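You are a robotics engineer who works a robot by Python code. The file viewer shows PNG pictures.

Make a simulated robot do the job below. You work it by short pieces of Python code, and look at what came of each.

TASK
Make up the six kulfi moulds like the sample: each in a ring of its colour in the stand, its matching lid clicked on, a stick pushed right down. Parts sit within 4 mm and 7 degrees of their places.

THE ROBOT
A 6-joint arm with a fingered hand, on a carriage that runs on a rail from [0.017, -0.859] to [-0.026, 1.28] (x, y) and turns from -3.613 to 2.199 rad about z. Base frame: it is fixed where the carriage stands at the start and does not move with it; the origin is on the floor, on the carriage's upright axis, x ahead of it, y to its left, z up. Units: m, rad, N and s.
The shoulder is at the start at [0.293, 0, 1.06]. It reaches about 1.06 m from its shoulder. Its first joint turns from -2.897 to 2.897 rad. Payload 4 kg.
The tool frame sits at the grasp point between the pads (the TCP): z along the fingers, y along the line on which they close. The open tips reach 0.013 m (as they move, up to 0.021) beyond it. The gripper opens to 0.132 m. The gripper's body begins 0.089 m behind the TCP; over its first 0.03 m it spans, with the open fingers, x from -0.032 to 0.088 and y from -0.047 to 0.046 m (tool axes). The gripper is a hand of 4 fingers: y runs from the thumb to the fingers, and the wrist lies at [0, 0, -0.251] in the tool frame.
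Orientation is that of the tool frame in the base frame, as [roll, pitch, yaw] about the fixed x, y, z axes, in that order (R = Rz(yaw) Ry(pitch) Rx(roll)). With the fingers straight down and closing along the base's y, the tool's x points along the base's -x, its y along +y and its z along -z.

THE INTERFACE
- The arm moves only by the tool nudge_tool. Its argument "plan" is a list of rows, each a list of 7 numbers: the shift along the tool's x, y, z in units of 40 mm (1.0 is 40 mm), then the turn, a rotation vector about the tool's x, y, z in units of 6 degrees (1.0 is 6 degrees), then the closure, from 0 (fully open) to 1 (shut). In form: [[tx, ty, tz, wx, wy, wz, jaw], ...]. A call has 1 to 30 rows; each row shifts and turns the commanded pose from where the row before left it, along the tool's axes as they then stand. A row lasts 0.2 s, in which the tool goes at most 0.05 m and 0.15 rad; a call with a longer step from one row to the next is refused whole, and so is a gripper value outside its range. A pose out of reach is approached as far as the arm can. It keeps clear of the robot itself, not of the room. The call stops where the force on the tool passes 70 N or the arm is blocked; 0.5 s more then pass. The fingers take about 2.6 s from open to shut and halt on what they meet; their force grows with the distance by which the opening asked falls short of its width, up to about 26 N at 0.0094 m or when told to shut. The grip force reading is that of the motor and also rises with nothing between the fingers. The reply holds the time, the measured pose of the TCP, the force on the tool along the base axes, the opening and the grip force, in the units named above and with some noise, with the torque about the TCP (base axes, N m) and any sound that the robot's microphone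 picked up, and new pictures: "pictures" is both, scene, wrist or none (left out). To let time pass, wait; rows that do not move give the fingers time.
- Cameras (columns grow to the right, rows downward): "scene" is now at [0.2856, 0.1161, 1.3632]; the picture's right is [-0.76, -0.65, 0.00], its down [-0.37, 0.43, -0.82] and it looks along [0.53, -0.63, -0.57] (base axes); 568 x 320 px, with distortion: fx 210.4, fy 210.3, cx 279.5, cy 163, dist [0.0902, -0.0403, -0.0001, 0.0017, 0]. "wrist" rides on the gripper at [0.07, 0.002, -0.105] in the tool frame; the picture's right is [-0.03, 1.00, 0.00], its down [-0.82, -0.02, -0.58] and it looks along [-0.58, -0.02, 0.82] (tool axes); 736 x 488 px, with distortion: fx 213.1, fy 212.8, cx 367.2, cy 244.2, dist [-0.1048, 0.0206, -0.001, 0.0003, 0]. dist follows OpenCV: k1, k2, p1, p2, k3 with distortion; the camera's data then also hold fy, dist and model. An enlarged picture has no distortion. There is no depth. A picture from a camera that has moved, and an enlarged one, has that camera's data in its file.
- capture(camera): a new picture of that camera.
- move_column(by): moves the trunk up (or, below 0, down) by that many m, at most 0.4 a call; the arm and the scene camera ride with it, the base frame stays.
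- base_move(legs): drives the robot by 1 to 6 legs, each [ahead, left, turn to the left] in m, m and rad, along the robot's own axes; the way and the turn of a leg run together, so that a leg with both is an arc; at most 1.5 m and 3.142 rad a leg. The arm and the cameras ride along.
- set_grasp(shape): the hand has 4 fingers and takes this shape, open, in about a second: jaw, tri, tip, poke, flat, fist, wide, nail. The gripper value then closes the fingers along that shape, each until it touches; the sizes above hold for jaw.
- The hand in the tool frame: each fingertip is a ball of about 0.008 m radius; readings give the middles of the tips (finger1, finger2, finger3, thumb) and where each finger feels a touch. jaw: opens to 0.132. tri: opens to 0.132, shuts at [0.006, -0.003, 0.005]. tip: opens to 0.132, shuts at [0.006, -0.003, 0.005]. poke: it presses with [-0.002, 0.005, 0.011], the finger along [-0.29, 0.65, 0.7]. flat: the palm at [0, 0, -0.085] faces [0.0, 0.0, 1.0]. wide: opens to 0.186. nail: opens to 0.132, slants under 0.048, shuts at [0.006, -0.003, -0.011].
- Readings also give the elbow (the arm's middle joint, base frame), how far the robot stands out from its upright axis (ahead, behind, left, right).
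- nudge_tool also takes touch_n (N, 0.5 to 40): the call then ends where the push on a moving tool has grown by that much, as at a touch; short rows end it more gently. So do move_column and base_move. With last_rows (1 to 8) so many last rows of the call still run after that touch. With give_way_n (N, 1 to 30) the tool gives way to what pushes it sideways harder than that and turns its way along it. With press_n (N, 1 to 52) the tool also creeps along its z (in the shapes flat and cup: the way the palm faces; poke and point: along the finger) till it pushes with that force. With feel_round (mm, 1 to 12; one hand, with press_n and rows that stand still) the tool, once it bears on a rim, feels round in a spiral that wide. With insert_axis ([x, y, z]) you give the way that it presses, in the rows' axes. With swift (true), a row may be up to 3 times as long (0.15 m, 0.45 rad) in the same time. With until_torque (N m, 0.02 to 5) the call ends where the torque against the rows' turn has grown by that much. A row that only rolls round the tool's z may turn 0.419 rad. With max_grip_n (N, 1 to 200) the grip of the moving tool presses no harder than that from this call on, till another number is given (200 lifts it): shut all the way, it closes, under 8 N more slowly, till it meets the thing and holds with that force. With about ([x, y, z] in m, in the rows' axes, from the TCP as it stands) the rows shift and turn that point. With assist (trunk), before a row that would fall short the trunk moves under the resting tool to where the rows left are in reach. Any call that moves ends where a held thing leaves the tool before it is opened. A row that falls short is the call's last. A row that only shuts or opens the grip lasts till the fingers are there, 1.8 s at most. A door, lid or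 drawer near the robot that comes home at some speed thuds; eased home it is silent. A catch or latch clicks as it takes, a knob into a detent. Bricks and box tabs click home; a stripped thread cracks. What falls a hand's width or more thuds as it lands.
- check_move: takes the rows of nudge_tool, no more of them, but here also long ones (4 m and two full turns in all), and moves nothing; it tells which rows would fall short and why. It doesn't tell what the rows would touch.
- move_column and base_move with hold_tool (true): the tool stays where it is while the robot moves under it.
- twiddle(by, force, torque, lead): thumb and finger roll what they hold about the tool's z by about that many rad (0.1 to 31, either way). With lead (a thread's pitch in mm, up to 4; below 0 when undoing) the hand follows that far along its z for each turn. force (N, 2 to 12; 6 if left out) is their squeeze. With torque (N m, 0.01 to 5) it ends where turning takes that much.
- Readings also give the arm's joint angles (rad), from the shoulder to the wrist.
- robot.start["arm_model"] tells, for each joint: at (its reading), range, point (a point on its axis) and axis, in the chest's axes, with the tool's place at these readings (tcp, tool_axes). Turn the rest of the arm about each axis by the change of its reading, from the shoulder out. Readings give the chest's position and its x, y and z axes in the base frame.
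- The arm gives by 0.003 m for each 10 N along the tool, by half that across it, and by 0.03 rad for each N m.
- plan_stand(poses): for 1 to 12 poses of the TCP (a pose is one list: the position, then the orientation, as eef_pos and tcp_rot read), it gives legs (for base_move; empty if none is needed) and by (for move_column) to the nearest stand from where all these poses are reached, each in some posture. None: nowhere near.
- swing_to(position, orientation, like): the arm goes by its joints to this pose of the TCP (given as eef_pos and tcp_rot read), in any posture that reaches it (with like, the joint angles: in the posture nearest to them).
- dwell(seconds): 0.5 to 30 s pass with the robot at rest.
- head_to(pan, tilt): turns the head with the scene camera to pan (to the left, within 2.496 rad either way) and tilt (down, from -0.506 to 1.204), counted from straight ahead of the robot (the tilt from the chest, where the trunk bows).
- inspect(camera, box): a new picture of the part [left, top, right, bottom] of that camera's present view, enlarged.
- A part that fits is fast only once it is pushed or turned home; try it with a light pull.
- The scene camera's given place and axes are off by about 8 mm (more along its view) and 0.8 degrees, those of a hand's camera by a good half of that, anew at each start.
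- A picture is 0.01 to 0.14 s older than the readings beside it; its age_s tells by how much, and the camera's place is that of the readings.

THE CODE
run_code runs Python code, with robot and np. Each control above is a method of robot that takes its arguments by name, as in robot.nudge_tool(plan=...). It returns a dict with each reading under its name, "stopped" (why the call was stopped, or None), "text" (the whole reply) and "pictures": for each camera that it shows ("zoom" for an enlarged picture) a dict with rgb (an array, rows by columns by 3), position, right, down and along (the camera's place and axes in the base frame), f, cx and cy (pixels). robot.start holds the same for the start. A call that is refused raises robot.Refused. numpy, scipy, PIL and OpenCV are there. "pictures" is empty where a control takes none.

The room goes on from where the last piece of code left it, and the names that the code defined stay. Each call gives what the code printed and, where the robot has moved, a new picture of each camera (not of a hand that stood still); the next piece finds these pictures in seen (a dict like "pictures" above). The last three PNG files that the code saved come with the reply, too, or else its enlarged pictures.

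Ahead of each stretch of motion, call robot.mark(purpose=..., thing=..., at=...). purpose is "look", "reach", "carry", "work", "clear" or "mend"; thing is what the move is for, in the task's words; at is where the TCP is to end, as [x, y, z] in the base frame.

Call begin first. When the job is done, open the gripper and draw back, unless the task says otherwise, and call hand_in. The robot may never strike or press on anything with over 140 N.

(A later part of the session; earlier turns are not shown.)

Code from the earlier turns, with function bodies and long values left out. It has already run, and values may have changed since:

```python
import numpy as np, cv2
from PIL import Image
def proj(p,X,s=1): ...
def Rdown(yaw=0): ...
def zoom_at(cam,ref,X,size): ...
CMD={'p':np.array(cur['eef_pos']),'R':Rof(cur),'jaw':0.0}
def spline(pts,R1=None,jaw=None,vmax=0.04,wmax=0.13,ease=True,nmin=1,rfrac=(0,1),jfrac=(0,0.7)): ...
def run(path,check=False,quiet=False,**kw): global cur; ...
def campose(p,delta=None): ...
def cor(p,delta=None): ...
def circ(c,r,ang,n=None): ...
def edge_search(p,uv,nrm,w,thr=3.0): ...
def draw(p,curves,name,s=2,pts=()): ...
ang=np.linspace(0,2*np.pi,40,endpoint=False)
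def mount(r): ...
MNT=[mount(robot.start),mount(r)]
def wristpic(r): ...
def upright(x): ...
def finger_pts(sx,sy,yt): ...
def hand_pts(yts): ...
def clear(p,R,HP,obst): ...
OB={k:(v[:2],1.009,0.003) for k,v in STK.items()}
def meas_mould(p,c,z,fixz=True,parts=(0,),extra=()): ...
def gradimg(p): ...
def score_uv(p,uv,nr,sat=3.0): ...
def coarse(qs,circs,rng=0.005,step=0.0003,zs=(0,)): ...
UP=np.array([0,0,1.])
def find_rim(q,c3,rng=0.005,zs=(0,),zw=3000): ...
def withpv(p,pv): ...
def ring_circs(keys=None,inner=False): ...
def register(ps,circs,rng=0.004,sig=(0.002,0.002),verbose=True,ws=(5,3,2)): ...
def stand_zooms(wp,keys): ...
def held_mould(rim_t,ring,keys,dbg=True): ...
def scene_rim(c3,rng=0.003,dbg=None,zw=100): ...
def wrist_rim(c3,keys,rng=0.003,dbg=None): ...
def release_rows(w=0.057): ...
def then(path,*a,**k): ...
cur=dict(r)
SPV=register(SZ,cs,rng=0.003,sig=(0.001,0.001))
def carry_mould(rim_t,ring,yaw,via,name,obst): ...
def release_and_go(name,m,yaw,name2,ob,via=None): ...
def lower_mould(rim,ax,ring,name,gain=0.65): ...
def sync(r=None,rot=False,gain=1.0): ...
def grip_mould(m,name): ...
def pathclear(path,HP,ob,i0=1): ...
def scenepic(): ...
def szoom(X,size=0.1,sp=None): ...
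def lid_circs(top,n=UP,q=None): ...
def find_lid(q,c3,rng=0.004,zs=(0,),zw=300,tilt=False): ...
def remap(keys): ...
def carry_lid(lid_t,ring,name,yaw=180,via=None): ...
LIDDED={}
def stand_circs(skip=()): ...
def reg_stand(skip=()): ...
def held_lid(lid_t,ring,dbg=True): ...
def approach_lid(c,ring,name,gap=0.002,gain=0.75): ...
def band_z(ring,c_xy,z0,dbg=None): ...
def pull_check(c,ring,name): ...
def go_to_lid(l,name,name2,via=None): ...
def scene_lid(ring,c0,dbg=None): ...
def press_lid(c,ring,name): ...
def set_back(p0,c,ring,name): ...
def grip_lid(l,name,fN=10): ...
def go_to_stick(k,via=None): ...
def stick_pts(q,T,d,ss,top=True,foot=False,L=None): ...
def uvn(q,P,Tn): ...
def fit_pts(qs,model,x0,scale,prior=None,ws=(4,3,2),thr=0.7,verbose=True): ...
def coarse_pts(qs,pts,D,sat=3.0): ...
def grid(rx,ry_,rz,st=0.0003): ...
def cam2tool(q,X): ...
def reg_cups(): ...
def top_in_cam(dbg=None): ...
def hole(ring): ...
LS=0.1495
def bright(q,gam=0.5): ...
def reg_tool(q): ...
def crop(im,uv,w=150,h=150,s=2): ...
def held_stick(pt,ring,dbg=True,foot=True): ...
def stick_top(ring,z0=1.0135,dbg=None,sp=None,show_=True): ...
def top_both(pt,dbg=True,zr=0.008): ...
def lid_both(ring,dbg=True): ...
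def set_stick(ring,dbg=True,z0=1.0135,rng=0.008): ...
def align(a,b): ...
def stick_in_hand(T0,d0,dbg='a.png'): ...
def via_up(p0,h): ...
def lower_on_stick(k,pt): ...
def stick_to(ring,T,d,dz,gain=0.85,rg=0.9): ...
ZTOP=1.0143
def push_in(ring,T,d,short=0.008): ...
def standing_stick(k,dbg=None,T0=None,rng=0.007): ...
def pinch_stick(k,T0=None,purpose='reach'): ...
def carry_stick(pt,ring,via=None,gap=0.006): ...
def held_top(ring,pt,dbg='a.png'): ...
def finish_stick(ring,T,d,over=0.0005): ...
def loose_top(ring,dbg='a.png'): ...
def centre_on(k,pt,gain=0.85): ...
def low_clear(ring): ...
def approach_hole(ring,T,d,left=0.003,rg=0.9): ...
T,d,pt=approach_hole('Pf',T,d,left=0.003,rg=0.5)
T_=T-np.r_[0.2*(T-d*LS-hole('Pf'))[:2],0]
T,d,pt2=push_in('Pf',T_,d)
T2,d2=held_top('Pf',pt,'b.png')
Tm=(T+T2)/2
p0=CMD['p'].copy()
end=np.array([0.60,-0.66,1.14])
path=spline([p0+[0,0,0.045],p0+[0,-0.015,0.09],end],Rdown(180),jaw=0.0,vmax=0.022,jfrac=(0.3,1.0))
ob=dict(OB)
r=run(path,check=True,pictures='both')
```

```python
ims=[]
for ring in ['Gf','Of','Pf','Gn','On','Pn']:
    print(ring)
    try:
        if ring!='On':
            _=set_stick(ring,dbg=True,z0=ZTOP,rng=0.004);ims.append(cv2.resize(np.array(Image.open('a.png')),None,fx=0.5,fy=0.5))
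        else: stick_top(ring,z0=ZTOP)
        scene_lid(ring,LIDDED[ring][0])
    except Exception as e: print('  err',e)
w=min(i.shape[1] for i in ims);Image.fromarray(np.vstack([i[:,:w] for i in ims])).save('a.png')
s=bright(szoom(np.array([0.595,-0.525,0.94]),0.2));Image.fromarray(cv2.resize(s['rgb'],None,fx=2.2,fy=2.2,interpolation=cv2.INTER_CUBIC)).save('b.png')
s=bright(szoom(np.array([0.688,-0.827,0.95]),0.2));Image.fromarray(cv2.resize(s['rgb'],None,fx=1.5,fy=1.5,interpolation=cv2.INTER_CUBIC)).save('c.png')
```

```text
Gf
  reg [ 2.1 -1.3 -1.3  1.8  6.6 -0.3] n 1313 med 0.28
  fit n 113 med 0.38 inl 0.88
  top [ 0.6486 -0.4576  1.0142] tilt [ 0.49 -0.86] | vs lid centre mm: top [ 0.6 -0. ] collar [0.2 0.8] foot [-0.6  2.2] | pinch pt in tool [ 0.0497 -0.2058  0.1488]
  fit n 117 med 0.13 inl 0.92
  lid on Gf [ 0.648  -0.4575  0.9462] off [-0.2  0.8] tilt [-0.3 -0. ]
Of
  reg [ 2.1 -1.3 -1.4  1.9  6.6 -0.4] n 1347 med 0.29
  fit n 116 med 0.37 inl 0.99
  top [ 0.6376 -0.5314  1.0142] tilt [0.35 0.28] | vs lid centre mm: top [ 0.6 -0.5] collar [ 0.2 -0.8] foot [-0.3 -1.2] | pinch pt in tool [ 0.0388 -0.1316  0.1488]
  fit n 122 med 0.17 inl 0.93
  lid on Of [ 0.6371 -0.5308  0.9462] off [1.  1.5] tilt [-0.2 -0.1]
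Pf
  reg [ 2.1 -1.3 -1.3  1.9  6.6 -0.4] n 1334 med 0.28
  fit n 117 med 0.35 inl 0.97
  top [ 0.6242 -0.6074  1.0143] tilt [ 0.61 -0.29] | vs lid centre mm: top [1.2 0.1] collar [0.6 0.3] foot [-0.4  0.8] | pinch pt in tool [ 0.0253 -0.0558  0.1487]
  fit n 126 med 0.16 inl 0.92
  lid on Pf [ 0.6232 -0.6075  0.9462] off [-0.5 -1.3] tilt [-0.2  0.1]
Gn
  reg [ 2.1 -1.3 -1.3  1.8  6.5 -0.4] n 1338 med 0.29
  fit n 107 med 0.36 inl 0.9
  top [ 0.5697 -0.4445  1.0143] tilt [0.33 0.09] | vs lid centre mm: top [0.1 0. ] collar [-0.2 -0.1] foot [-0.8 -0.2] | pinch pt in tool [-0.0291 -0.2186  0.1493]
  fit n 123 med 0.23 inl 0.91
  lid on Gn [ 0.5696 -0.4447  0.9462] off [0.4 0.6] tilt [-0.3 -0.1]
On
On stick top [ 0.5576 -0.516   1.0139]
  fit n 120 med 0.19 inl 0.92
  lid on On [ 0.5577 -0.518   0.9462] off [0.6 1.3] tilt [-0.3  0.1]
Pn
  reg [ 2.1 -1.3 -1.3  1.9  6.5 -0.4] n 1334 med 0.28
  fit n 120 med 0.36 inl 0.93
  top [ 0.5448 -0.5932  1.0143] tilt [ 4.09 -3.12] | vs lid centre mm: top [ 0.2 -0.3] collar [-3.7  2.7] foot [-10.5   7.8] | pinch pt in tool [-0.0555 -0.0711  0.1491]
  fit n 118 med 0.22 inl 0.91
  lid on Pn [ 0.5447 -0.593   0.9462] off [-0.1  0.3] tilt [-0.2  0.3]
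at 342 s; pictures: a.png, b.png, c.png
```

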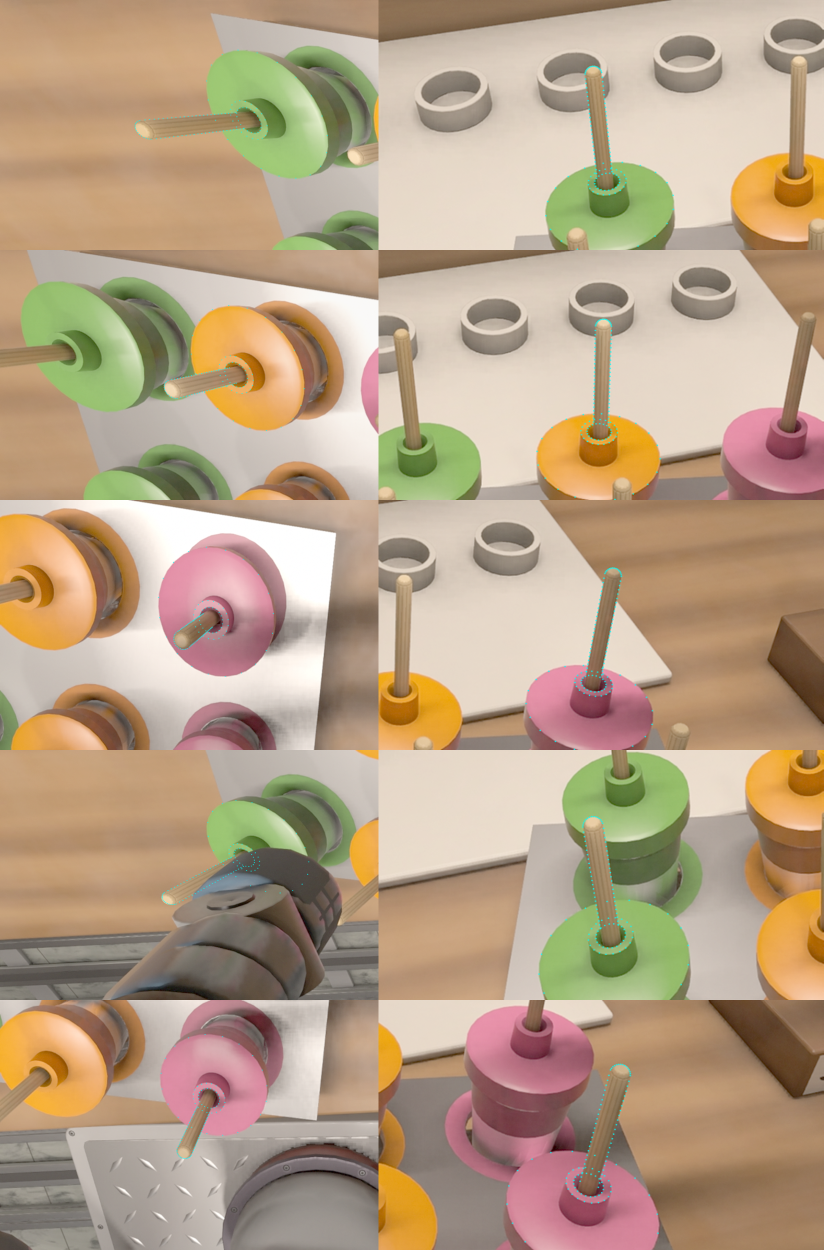

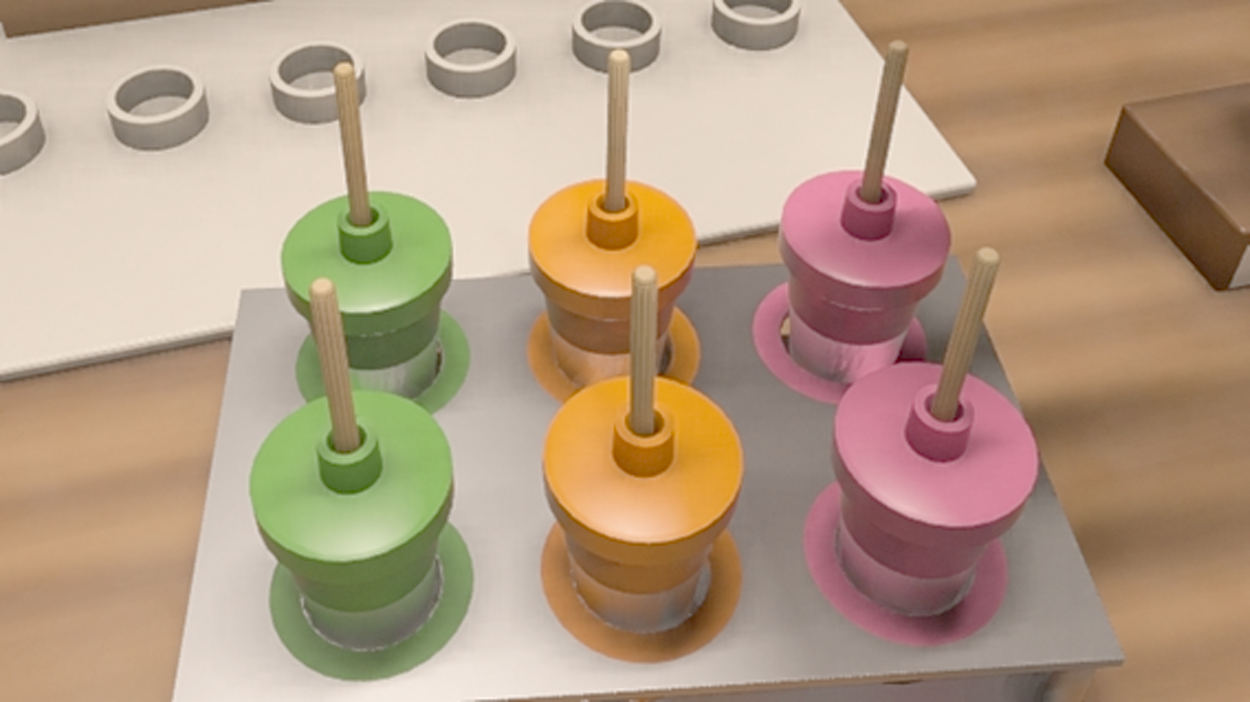

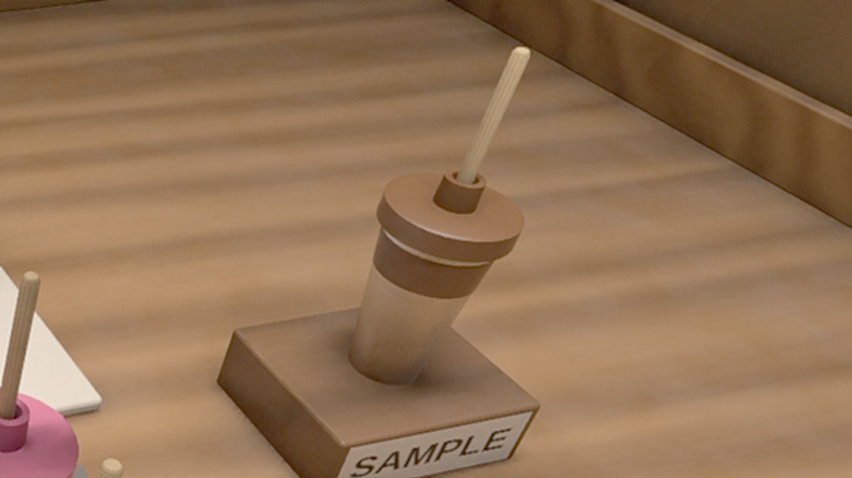

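```python
import os,glob
fs=sorted(glob.glob('*.png'),key=os.path.getmtime);print(len(fs),fs[-12:]);print([f for f in fs if 'wrist' in f][-25:])
sp=scenepic();print(campose(withpv(sp,SPV))[0])
f=[f for f in fs if 'zoom' in f]
if f: print(Image.open(f[-1]).info)
```

```text
12 ['s1.png', 's2.png', 's3.png', 'w1.png', 'w2.png', 'w3.png', 't_sample.png', 't_stand.png', 't_mid.png', 'a.png', 'b.png', 'c.png']
[]
[ 0.3581 -0.4499  1.2297]
at 342 s; pictures: none, as the robot has not moved
```

```python
def offsets(ring,q,T,ss):
    out=[]
    P,Tn=stick_pts(q,T,UP,ss,False,False);uv,nr=uvn(q,P,Tn);e,ok=edge_search(q,uv,nr,10,0.7)
    o,_=campose(q);n=len(ss);A=T-np.outer(ss,UP);v=A-o;sd=np.cross(UP,v);sd/=np.linalg.norm(sd,axis=1)[:,None]
    sc=((proj(cor(q),P+np.vstack([sd,sd])*0.001)-uv)*nr).sum(1);dd=((e-uv)*nr).sum(1)/sc;dd[~ok]=np.nan
    return sd[0],dd[:n],dd[n:]
pv,_=reg_stand();wp=wristpic(cur);sp=scenepic();ims=[]
ss=np.linspace(0.005,0.052,12)
for ring in ('Pn','Pf'):
    H=hole(ring);T=np.r_[H[:2],ZTOP]
    for nm,q in (('wrist',bright(withpv(zoom_at('wrist',cor(wp),T-UP*0.03,0.05),pv))),('scene',bright(szoom(T-UP*0.03,0.06,sp)))):
        sd,a,b=offsets(ring,q,T,ss);m=(a+b)/2;okk=np.isfinite(m);pf=np.polyfit(ss[okk],m[okk],1)
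        print(ring,nm,'dir',np.round(sd[:2],2),'\n  L',np.round(a,2),'\n  R',np.round(b,2),'\n  top',round(pf[1],2),'collar',round(pf[1]+pf[0]*0.055,2),'foot',round(pf[1]+pf[0]*LS,2))
        if ring=='Pn': ims.append(cv2.resize(draw(q,[stick_pts(q,T,UP,ss)[0]]+[circ(*k[:2],ang[::2],k[2]) for k in lid_circs(*LIDDED[ring])],None,2),(int(650*q['rgb'].shape[1]/q['rgb'].shape[0]),650)))
Image.fromarray(np.hstack(ims)).save('a.png')
```

```text
reg [ 2.1 -1.3 -1.3  1.8  6.6 -0.4] n 1337 med 0.29
Pn wrist dir [-0.53 -0.85] 
  L [ 0.05 -0.03 -0.07 -0.1  -0.1  -0.17 -0.2  -0.24 -0.26 -0.31  0.07  1.5 ] 
  R [ 0.14  0.11  0.1   0.11  0.04  0.08  0.01  0.04 -0.02 -0.04 -0.48 -1.71] 
  top 0.1 collar -0.21 foot -0.74
Pn scene dir [0.61 0.79] 
  L [-1.12  0.25 -1.01 -0.27 -0.31 -0.22 -0.16 -0.12 -0.07 -0.18 -0.15  1.28] 
  R [-0.18 -0.15 -0.12 -0.06 -0.82  0.95  0.99  1.03  0.16  0.13  0.15 -1.14] 
  top -0.41 collar 0.29 foot 1.48
Pf wrist dir [-0.84 -0.54] 
  L [-1.04 -1.04 -1.02   nan -0.99   nan -0.93 -0.92 -0.84  0.65  1.39 -0.67] 
  R [-0.17   nan -0.94 -0.9  -0.86 -0.83 -0.81 -0.79 -0.76 -0.79   nan -1.74] 
  top -0.78 collar -0.79 foot -0.81
Pf scene dir [0.51 0.86] 
  L [0.79 0.51 0.49 0.48 0.47 0.49 0.5  0.5  0.48 0.48 0.47 0.49] 
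  R [ 0.68  0.67  0.74  0.71  0.7   0.74  0.75  0.73  0.74  0.74  0.73 -0.53] 
  top 0.76 collar 0.39 foot -0.24
at 342 s; pictures: none, as the robot has not moved
```

```python
r=robot.capture(camera='scene');print(r['text'][:700])
Image.fromarray(cv2.resize(r['pictures']['scene']['rgb'],None,fx=2,fy=2,interpolation=cv2.INTER_CUBIC)).save('a.png')
```

```text
taken
at 342 s; pictures: a.png
```

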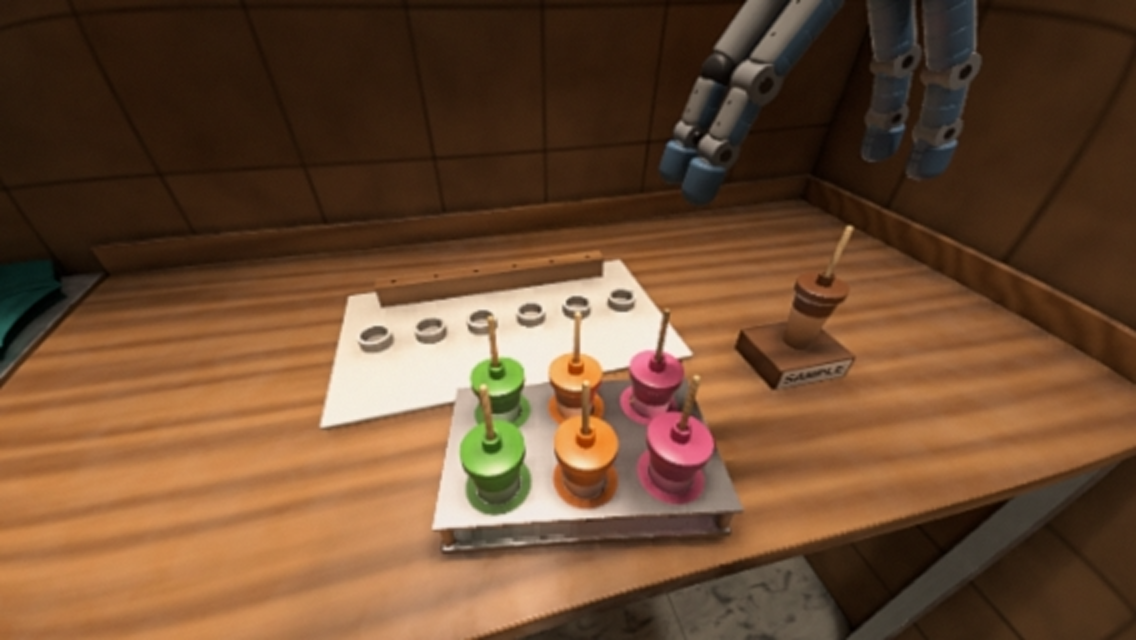

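Request:
hand_in()

```text
Handed in.
```

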